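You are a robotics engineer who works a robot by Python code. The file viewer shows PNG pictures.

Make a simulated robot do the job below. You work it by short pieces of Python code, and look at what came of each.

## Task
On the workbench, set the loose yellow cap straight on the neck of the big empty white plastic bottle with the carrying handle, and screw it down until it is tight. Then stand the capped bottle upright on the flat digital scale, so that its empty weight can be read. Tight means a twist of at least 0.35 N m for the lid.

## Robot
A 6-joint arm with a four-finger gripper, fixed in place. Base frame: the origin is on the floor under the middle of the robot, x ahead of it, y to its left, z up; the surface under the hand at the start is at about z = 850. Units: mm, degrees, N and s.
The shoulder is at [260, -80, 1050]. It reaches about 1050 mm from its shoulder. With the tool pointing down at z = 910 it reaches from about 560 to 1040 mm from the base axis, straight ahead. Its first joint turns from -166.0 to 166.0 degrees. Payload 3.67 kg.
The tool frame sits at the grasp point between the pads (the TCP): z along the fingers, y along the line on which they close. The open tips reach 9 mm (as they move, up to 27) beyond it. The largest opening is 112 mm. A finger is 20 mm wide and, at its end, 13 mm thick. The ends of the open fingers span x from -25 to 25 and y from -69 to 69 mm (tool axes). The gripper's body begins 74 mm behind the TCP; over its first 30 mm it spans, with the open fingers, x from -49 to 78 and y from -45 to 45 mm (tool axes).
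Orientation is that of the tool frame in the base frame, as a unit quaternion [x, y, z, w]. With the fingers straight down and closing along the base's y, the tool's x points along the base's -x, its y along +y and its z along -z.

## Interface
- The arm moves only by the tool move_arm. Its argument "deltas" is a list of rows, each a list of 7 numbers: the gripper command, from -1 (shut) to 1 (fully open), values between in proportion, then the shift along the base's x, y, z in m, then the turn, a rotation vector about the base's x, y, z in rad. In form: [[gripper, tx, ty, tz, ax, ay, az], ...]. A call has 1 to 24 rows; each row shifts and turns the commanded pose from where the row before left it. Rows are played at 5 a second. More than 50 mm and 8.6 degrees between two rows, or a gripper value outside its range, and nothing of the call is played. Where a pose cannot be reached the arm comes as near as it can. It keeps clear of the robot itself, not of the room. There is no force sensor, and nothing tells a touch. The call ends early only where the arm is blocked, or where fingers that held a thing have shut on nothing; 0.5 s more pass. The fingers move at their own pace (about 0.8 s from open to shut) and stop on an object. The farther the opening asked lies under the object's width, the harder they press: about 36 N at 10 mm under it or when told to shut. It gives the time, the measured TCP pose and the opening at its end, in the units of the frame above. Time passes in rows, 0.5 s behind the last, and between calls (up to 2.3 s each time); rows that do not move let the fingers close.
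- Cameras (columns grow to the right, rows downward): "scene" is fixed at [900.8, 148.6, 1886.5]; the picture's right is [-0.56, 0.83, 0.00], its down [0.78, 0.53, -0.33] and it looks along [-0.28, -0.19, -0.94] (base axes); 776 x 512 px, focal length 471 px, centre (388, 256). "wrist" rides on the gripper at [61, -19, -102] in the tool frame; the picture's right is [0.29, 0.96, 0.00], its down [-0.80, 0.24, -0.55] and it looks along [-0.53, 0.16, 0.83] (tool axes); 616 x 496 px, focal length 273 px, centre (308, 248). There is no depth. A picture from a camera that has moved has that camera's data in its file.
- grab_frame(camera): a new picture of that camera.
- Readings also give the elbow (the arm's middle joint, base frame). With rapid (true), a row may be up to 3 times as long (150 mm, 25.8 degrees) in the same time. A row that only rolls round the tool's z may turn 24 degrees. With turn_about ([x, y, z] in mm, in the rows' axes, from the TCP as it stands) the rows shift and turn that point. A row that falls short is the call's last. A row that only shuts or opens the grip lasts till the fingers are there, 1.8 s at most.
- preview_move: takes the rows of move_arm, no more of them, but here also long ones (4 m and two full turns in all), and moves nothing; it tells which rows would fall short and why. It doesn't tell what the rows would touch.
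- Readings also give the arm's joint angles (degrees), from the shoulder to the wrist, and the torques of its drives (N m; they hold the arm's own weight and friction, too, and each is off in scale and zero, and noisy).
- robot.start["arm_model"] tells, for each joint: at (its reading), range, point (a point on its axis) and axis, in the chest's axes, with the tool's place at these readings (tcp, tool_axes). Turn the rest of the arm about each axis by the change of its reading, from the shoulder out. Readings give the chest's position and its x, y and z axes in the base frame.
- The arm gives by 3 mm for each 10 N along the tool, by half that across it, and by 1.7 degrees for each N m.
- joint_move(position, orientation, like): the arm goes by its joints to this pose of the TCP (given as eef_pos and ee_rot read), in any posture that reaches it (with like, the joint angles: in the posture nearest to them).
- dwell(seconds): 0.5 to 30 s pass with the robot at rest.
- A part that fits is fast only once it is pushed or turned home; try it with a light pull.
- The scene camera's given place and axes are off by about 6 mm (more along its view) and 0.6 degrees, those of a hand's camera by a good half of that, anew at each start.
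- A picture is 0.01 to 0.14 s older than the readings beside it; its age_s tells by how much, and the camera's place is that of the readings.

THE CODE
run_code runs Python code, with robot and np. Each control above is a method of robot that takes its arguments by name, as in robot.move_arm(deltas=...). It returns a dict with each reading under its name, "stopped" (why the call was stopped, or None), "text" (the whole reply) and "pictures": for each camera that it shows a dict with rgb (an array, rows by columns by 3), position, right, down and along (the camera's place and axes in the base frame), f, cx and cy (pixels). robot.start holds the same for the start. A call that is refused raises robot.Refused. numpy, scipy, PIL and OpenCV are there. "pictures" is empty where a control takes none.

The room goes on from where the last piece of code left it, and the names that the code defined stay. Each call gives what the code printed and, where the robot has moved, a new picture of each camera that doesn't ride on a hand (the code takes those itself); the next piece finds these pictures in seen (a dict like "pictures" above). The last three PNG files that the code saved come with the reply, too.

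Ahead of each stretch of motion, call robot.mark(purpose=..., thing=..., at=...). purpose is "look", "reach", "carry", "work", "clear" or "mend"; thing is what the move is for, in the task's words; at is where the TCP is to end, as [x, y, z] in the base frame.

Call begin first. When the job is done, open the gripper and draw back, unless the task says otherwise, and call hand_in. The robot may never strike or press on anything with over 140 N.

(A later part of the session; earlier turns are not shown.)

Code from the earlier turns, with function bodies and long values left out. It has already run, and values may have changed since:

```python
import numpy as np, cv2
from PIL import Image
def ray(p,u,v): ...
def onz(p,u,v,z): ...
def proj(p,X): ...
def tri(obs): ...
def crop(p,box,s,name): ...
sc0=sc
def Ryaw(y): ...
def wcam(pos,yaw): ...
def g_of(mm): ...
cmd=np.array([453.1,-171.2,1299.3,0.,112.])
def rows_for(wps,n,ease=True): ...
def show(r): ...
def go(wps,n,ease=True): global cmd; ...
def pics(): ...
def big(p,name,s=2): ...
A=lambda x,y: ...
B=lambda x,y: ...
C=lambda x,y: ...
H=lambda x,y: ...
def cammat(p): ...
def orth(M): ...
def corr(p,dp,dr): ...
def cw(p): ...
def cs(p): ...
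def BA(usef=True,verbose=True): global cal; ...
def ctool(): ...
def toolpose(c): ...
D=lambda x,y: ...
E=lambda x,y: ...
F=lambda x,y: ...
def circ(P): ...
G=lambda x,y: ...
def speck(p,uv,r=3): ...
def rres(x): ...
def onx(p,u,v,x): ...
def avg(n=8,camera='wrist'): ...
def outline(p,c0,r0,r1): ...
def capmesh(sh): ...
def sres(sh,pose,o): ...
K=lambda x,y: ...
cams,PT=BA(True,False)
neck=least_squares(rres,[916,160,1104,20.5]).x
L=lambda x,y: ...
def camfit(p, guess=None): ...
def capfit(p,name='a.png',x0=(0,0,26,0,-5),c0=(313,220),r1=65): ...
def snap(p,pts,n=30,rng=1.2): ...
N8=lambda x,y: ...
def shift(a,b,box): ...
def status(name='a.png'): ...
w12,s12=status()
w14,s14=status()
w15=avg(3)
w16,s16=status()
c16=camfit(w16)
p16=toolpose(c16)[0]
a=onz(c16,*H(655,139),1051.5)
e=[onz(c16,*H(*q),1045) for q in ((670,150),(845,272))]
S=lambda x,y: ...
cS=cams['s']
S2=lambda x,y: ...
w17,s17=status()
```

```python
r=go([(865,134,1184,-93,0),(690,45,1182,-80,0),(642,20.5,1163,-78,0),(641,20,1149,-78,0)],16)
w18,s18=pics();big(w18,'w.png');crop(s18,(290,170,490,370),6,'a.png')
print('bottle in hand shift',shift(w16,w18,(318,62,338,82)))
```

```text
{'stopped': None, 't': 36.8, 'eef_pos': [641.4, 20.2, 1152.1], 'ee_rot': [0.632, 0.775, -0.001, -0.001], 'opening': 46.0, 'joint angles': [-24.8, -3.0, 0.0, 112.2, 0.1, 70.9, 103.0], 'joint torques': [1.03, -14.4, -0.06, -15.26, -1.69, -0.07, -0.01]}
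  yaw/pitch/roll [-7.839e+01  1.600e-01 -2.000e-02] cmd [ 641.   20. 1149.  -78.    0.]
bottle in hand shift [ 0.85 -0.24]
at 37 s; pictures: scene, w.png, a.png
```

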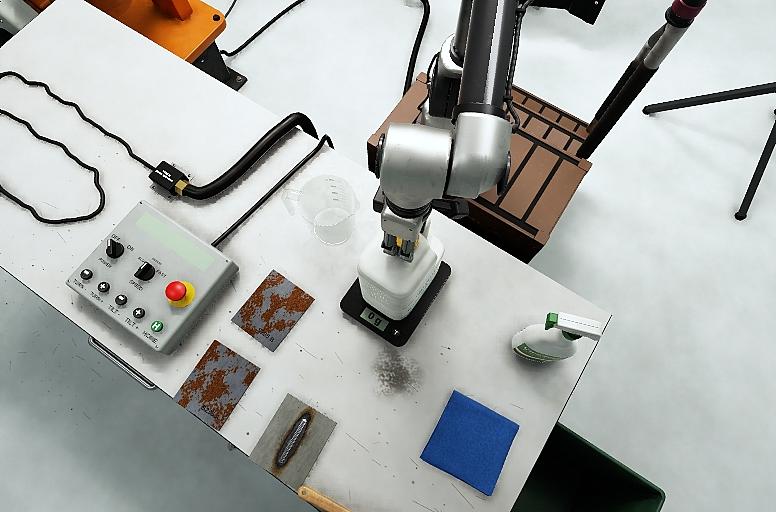

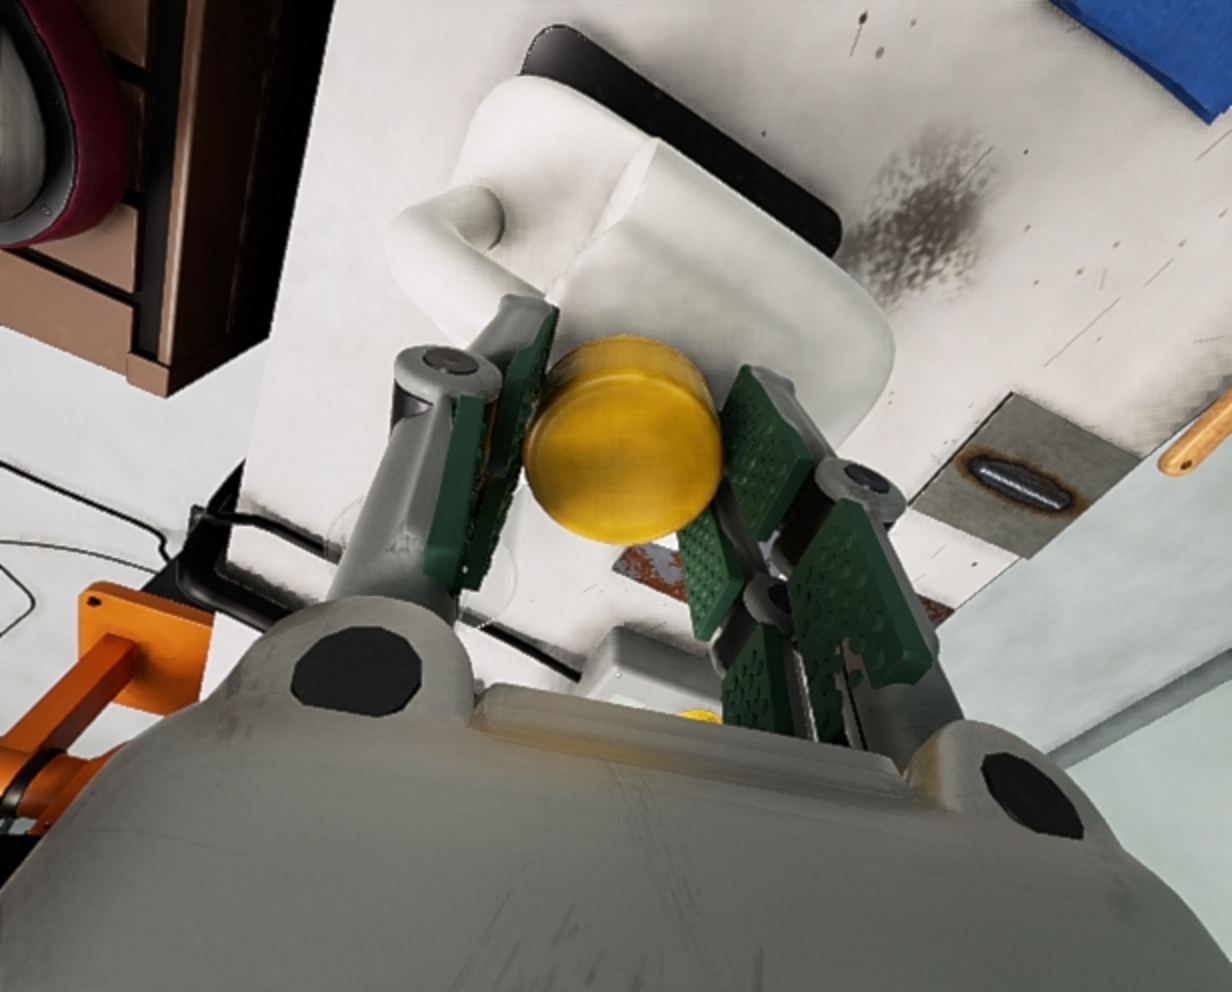

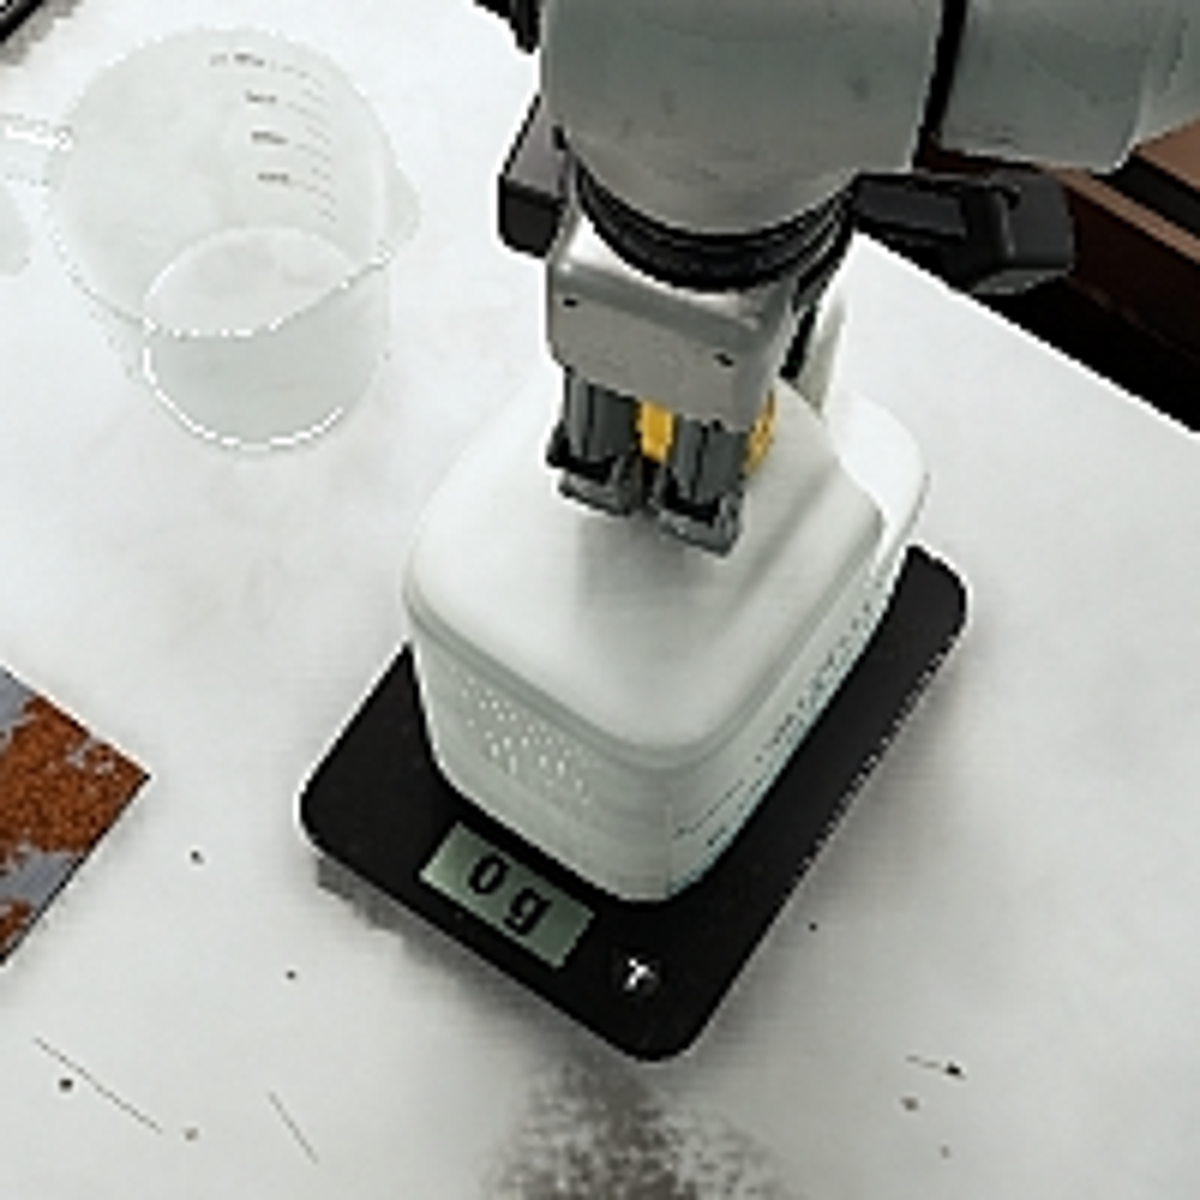

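```python
print(toolpose(camfit(w18))[0])
r=go([(641,20,1142.5,-78,0)],3)
w19,s19=pics();crop(s19,(290,170,490,370),6,'a.png');print(toolpose(camfit(w19))[0])
```

```text
specks ['T_f', 'T_g', 'T_h'] [-0.16 -0.25 -0.17  0.05 -0.04  0.02] 1.0
[ 641.31313991   20.68386535 1152.47939431]
{'stopped': None, 't': 37.7, 'eef_pos': [641.5, 19.7, 1145.9], 'ee_rot': [0.632, 0.775, -0.001, -0.001], 'opening': 46.0, 'joint angles': [-24.9, -2.7, 0.0, 112.9, 0.1, 69.9, 103.1], 'joint torques': [1.97, -14.67, -0.02, -14.96, -1.56, -0.06, -0.07]}
  yaw/pitch/roll [-7.839e+01  1.600e-01 -2.000e-02] cmd [ 641.    20.  1142.5  -78.     0. ]
specks ['T_f', 'T_h'] [-0.15 -0.71 -1.17  0.08  0.03 -0.01] 1.2
[ 641.63544861   21.22813037 1145.80339359]
at 38 s; pictures: scene, a.png
```

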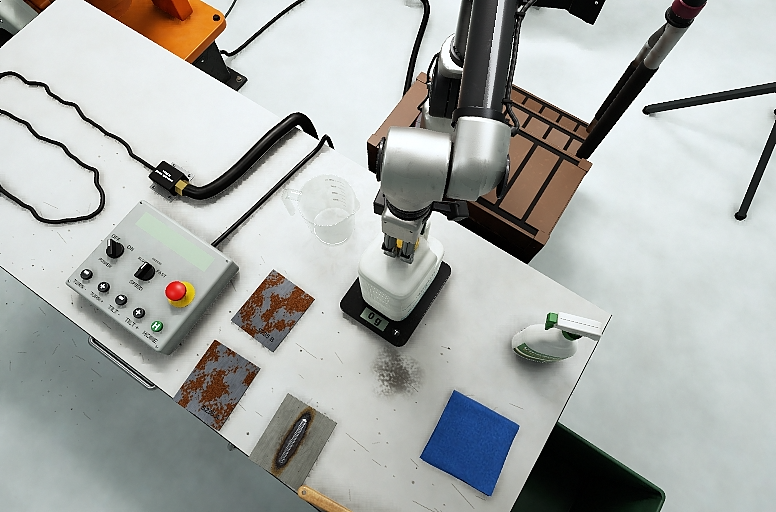

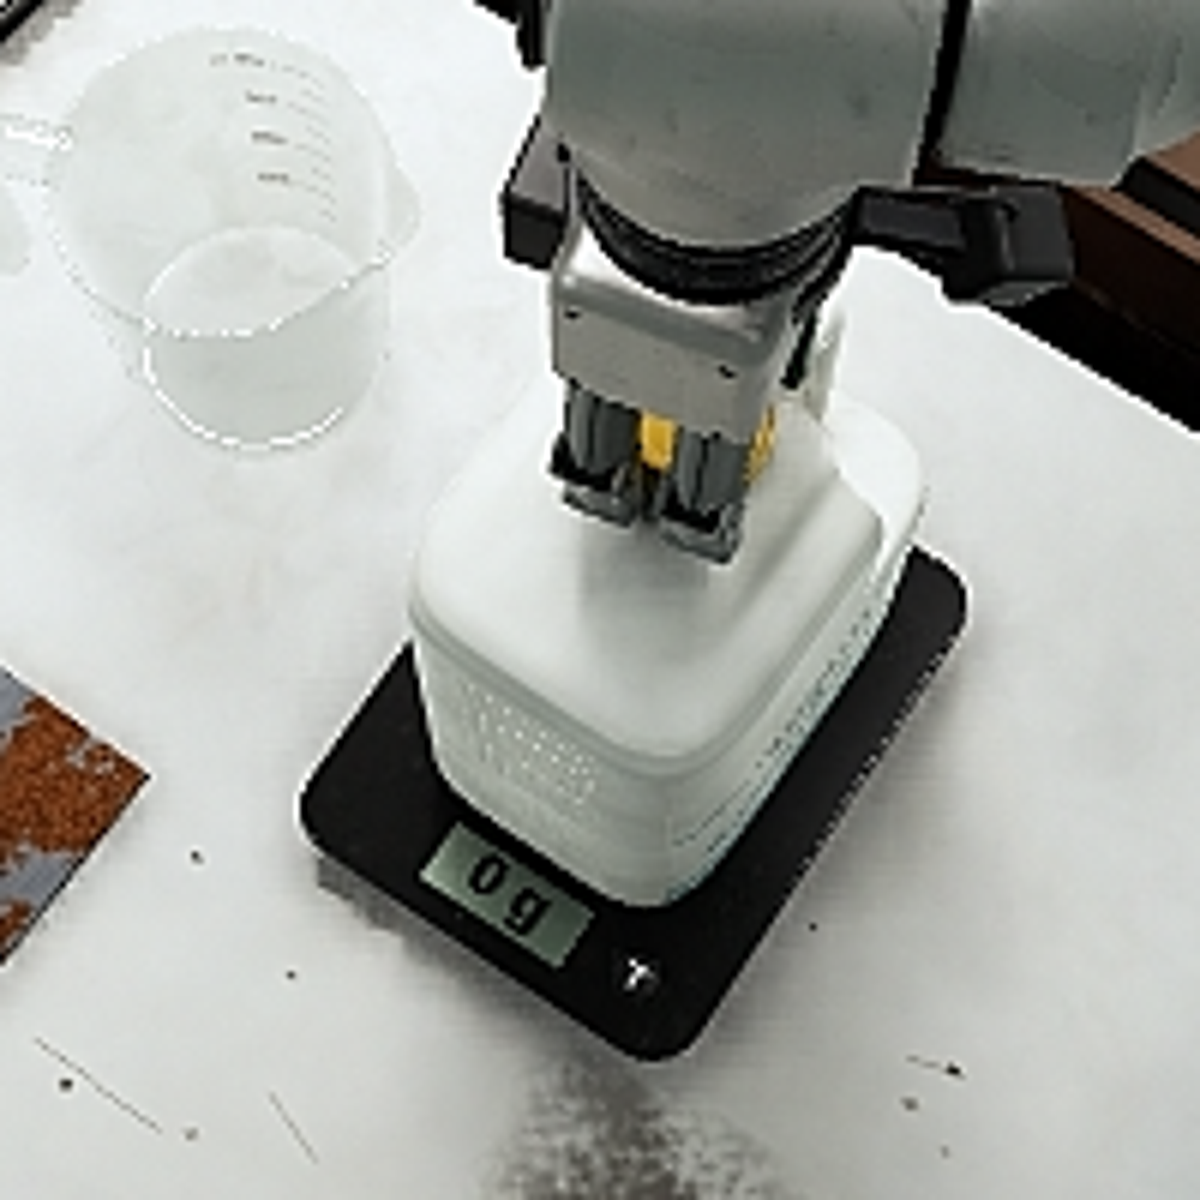

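```python
r=go([(641,20,1140,-78,0)],2,ease=False)
w20,s20=pics();crop(s20,(290,170,490,370),6,'a.png');print(toolpose(camfit(w20))[0])
```

```text
{'stopped': None, 't': 38.5, 'eef_pos': [642.0, 19.7, 1143.5], 'ee_rot': [0.632, 0.775, 0.0, -0.001], 'opening': 46.0, 'joint angles': [-24.8, -2.6, 0.0, 113.0, 0.1, 69.5, 103.0], 'joint torques': [1.17, -12.87, -0.04, -14.09, -1.5, -0.1, -0.03]}
  yaw/pitch/roll [-7.839e+01  9.000e-02  7.000e-02] cmd [ 641.   20. 1140.  -78.    0.]
specks ['T_f', 'T_h'] [-0.37 -0.47 -0.69  0.05 -0.01 -0.  ] 0.6
[ 642.29200015   21.29355253 1143.54602486]
at 39 s; pictures: scene, a.png
```

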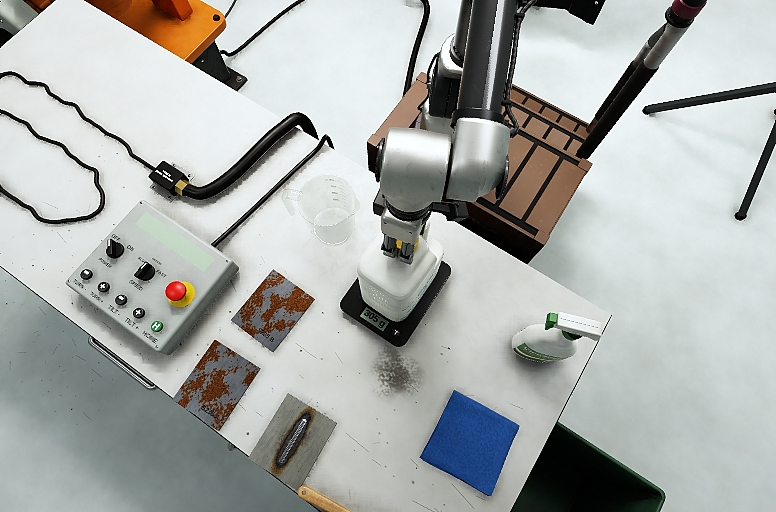

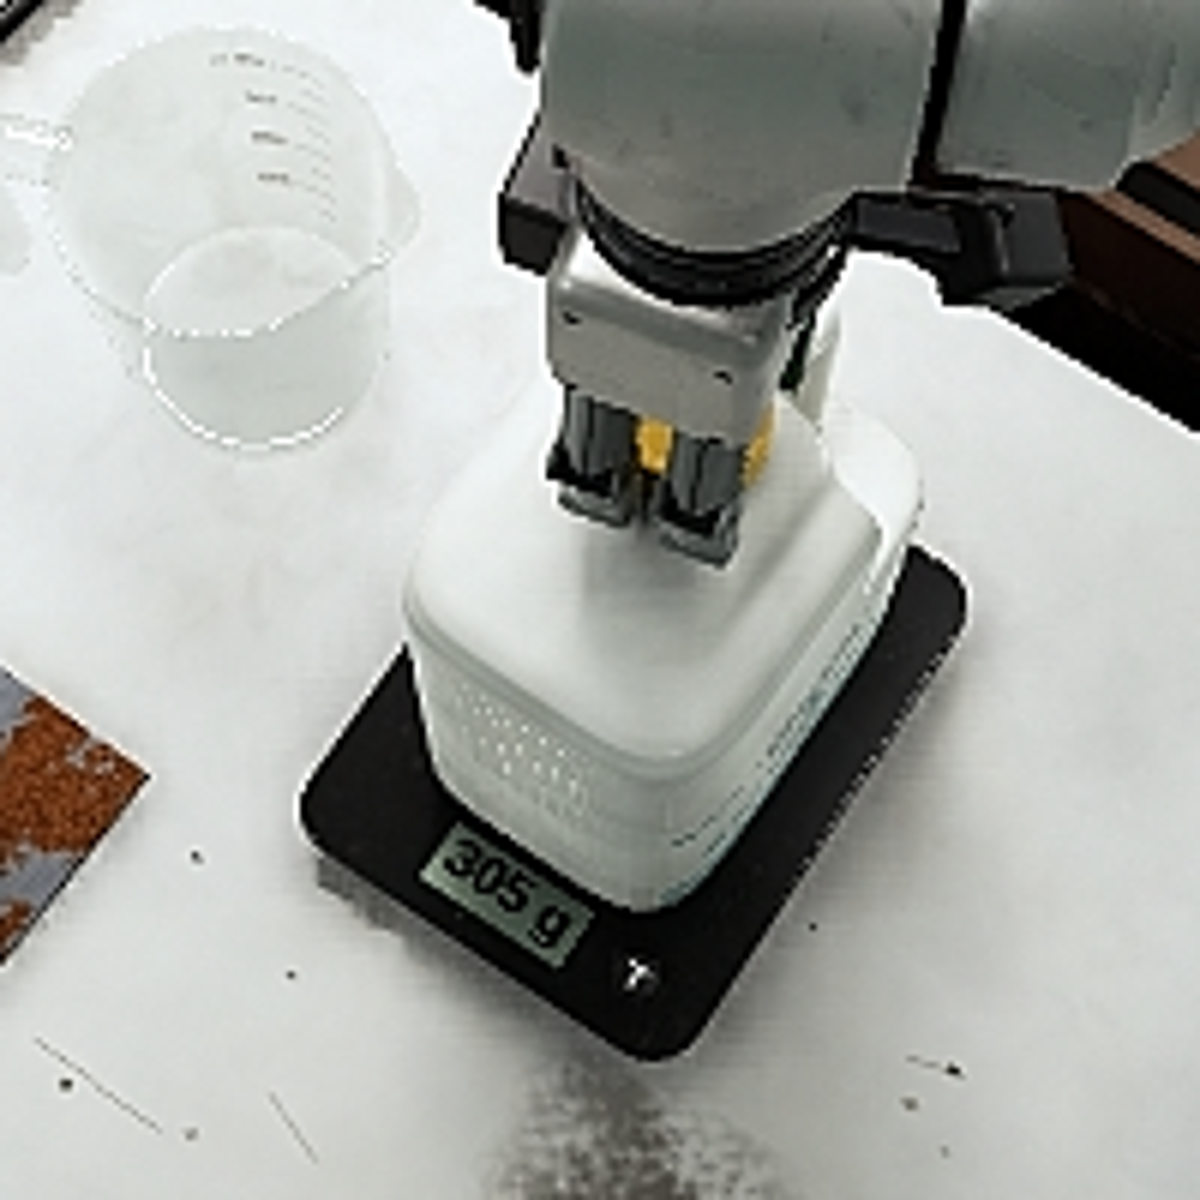

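```python
robot.mark(purpose='clear',thing='capped white plastic bottle',at=[610,-10,1280])
r=robot.move_arm(deltas=[[g_of(80),0,0,0,0,0,0]]);cmd[4]=80;show(r)
r=go([(641,20,1190,-78,112),(610,-10,1280,-78,112)],8)
w21,s21=pics();big(w21,'w.png');crop(avg(6,'scene'),(320,200,470,360),8,'a.png')
d=np.abs(s21['rgb'].astype(int)-sc0['rgb']).max(2);Image.fromarray(np.clip(d*3,0,255).astype(np.uint8)).resize((1552,1024)).save('b.png')
```

```text
{'stopped': None, 't': 39.5, 'eef_pos': [641.3, 19.9, 1141.3], 'ee_rot': [0.632, 0.775, -0.001, -0.001], 'opening': 79.8, 'joint angles': [-24.8, -2.5, 0.0, 113.2, 0.1, 69.4, 103.0], 'joint torques': [1.67, -12.89, -0.11, -13.87, -1.44, 0.09, -0.07]}
  yaw/pitch/roll [-7.839e+01  1.600e-01 -2.000e-02] cmd [ 641.   20. 1140.  -78.   80.]
{'stopped': None, 't': 41.5, 'eef_pos': [610.4, -9.3, 1283.7], 'ee_rot': [0.632, 0.775, 0.0, -0.001], 'opening': 112.1, 'joint angles': [-22.6, -8.9, 0.0, 97.9, 0.2, 91.0, 100.9], 'joint torques': [1.34, -9.24, -0.08, -14.21, -1.62, 0.12, -0.04]}
  yaw/pitch/roll [-7.839e+01  9.000e-02  7.000e-02] cmd [ 610.  -10. 1280.  -78.  112.]
at 42 s; pictures: scene, w.png, a.png, b.png
```

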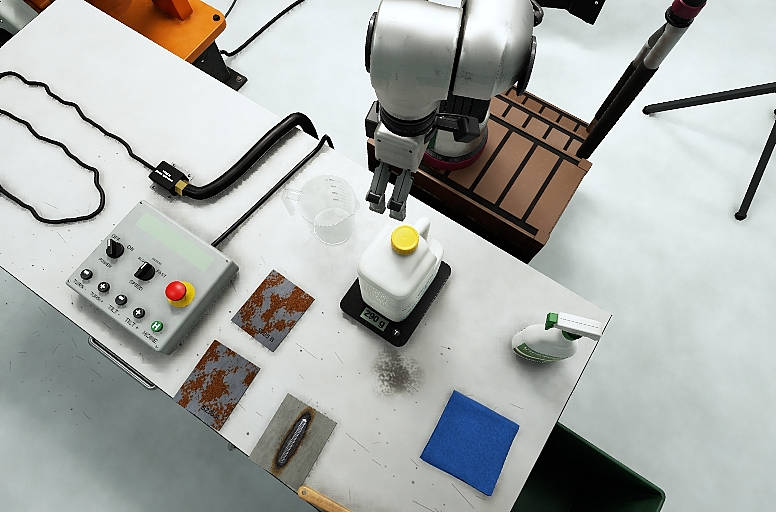

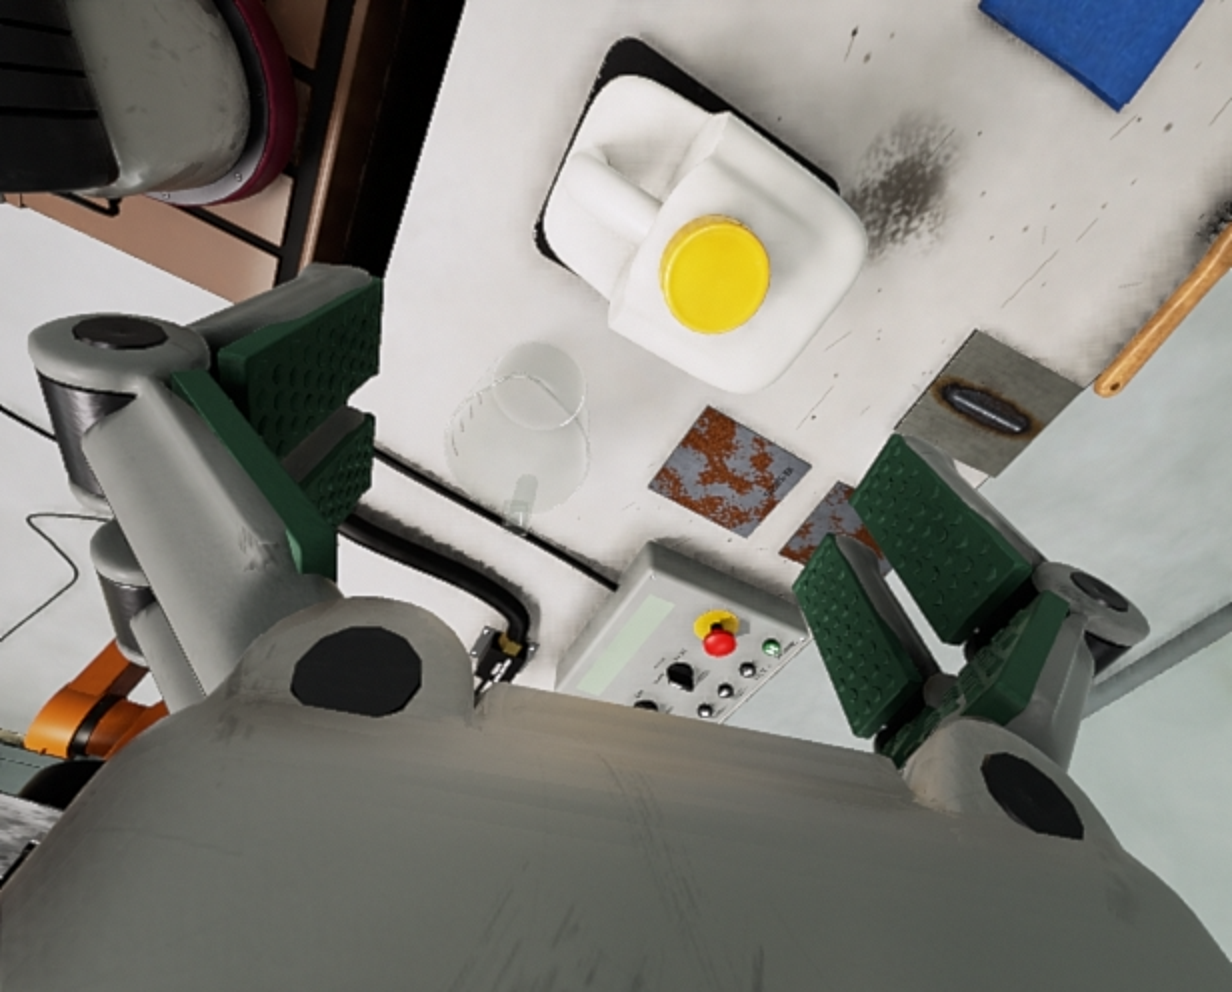

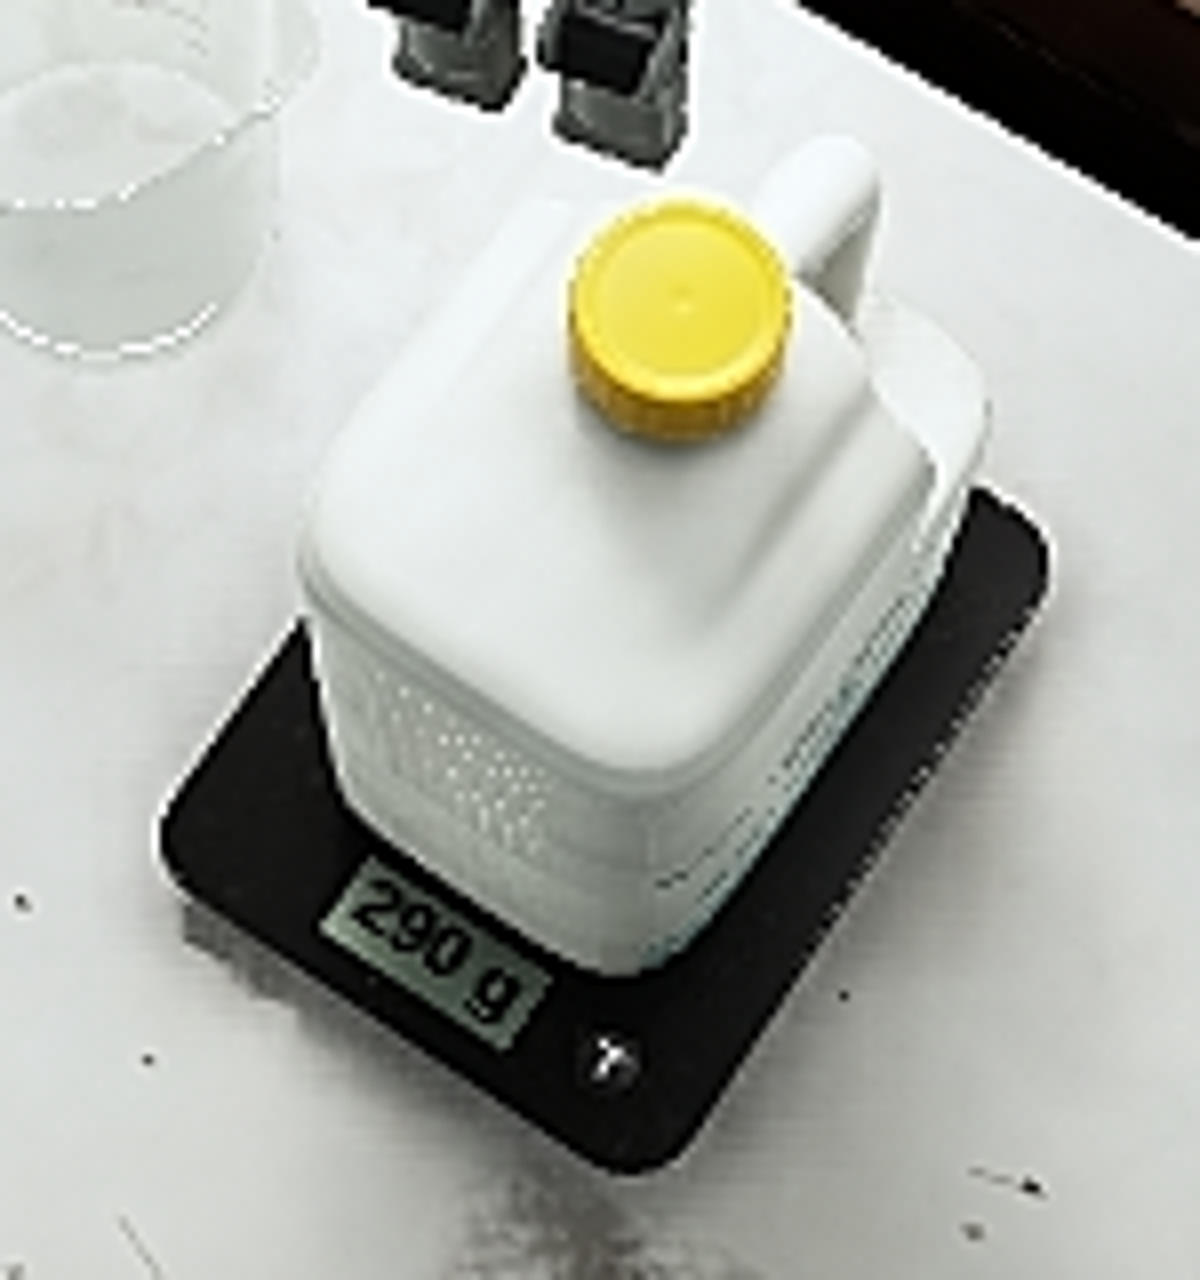

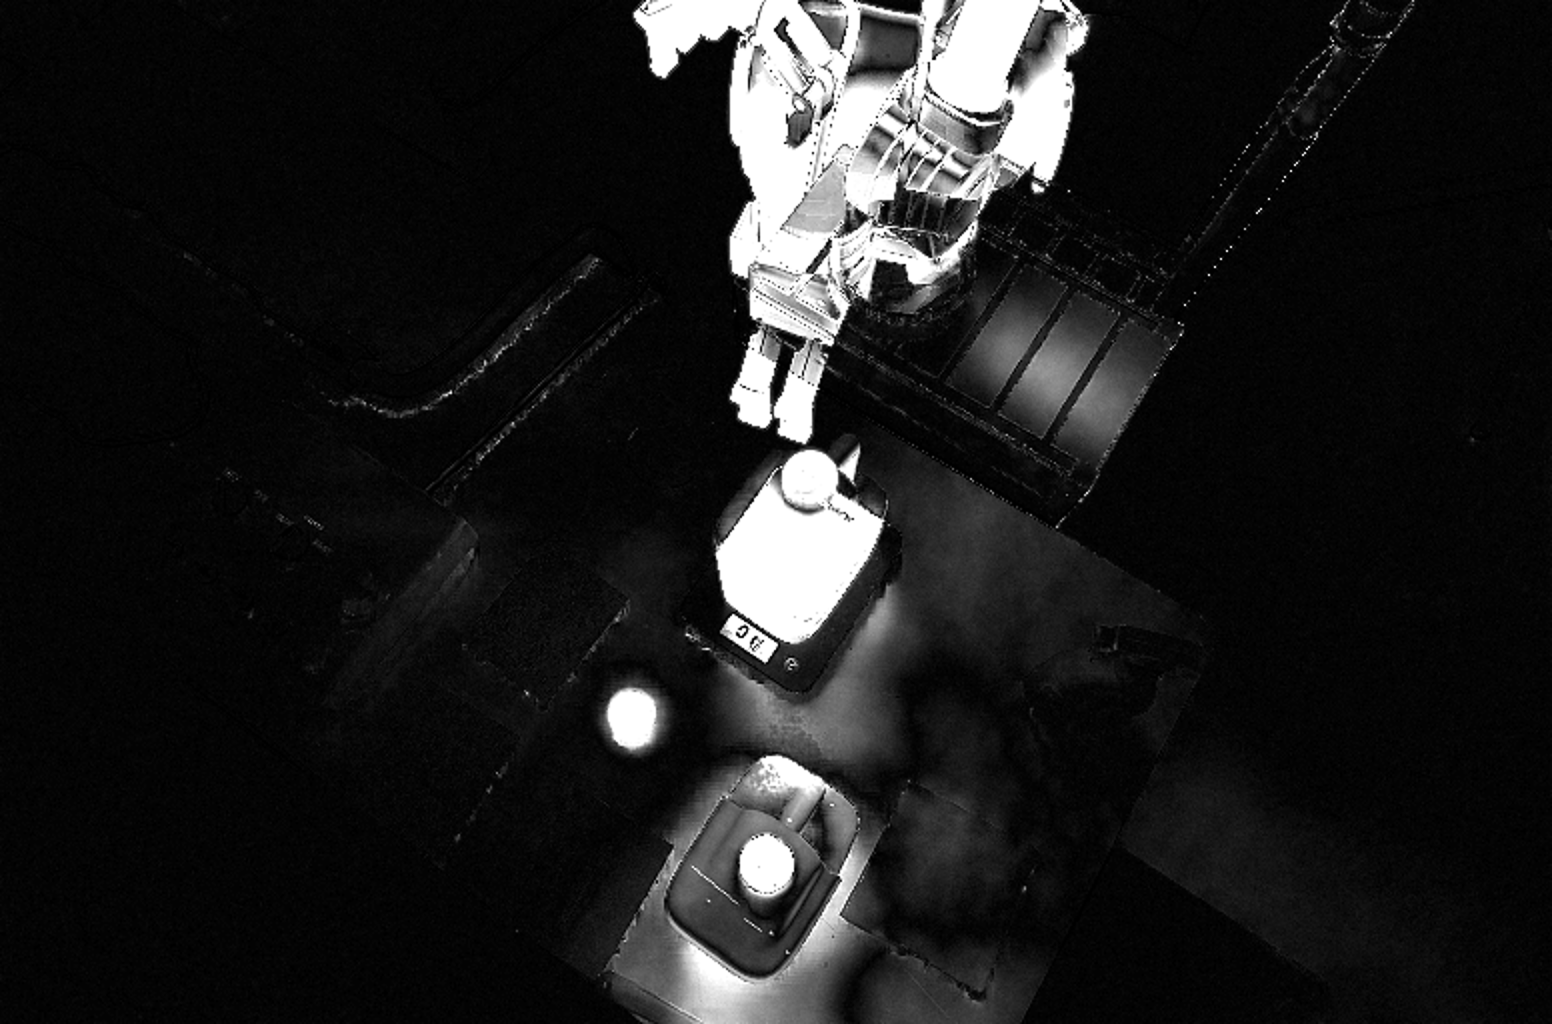

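Request:
hand_in()

```text
Handed in.
```

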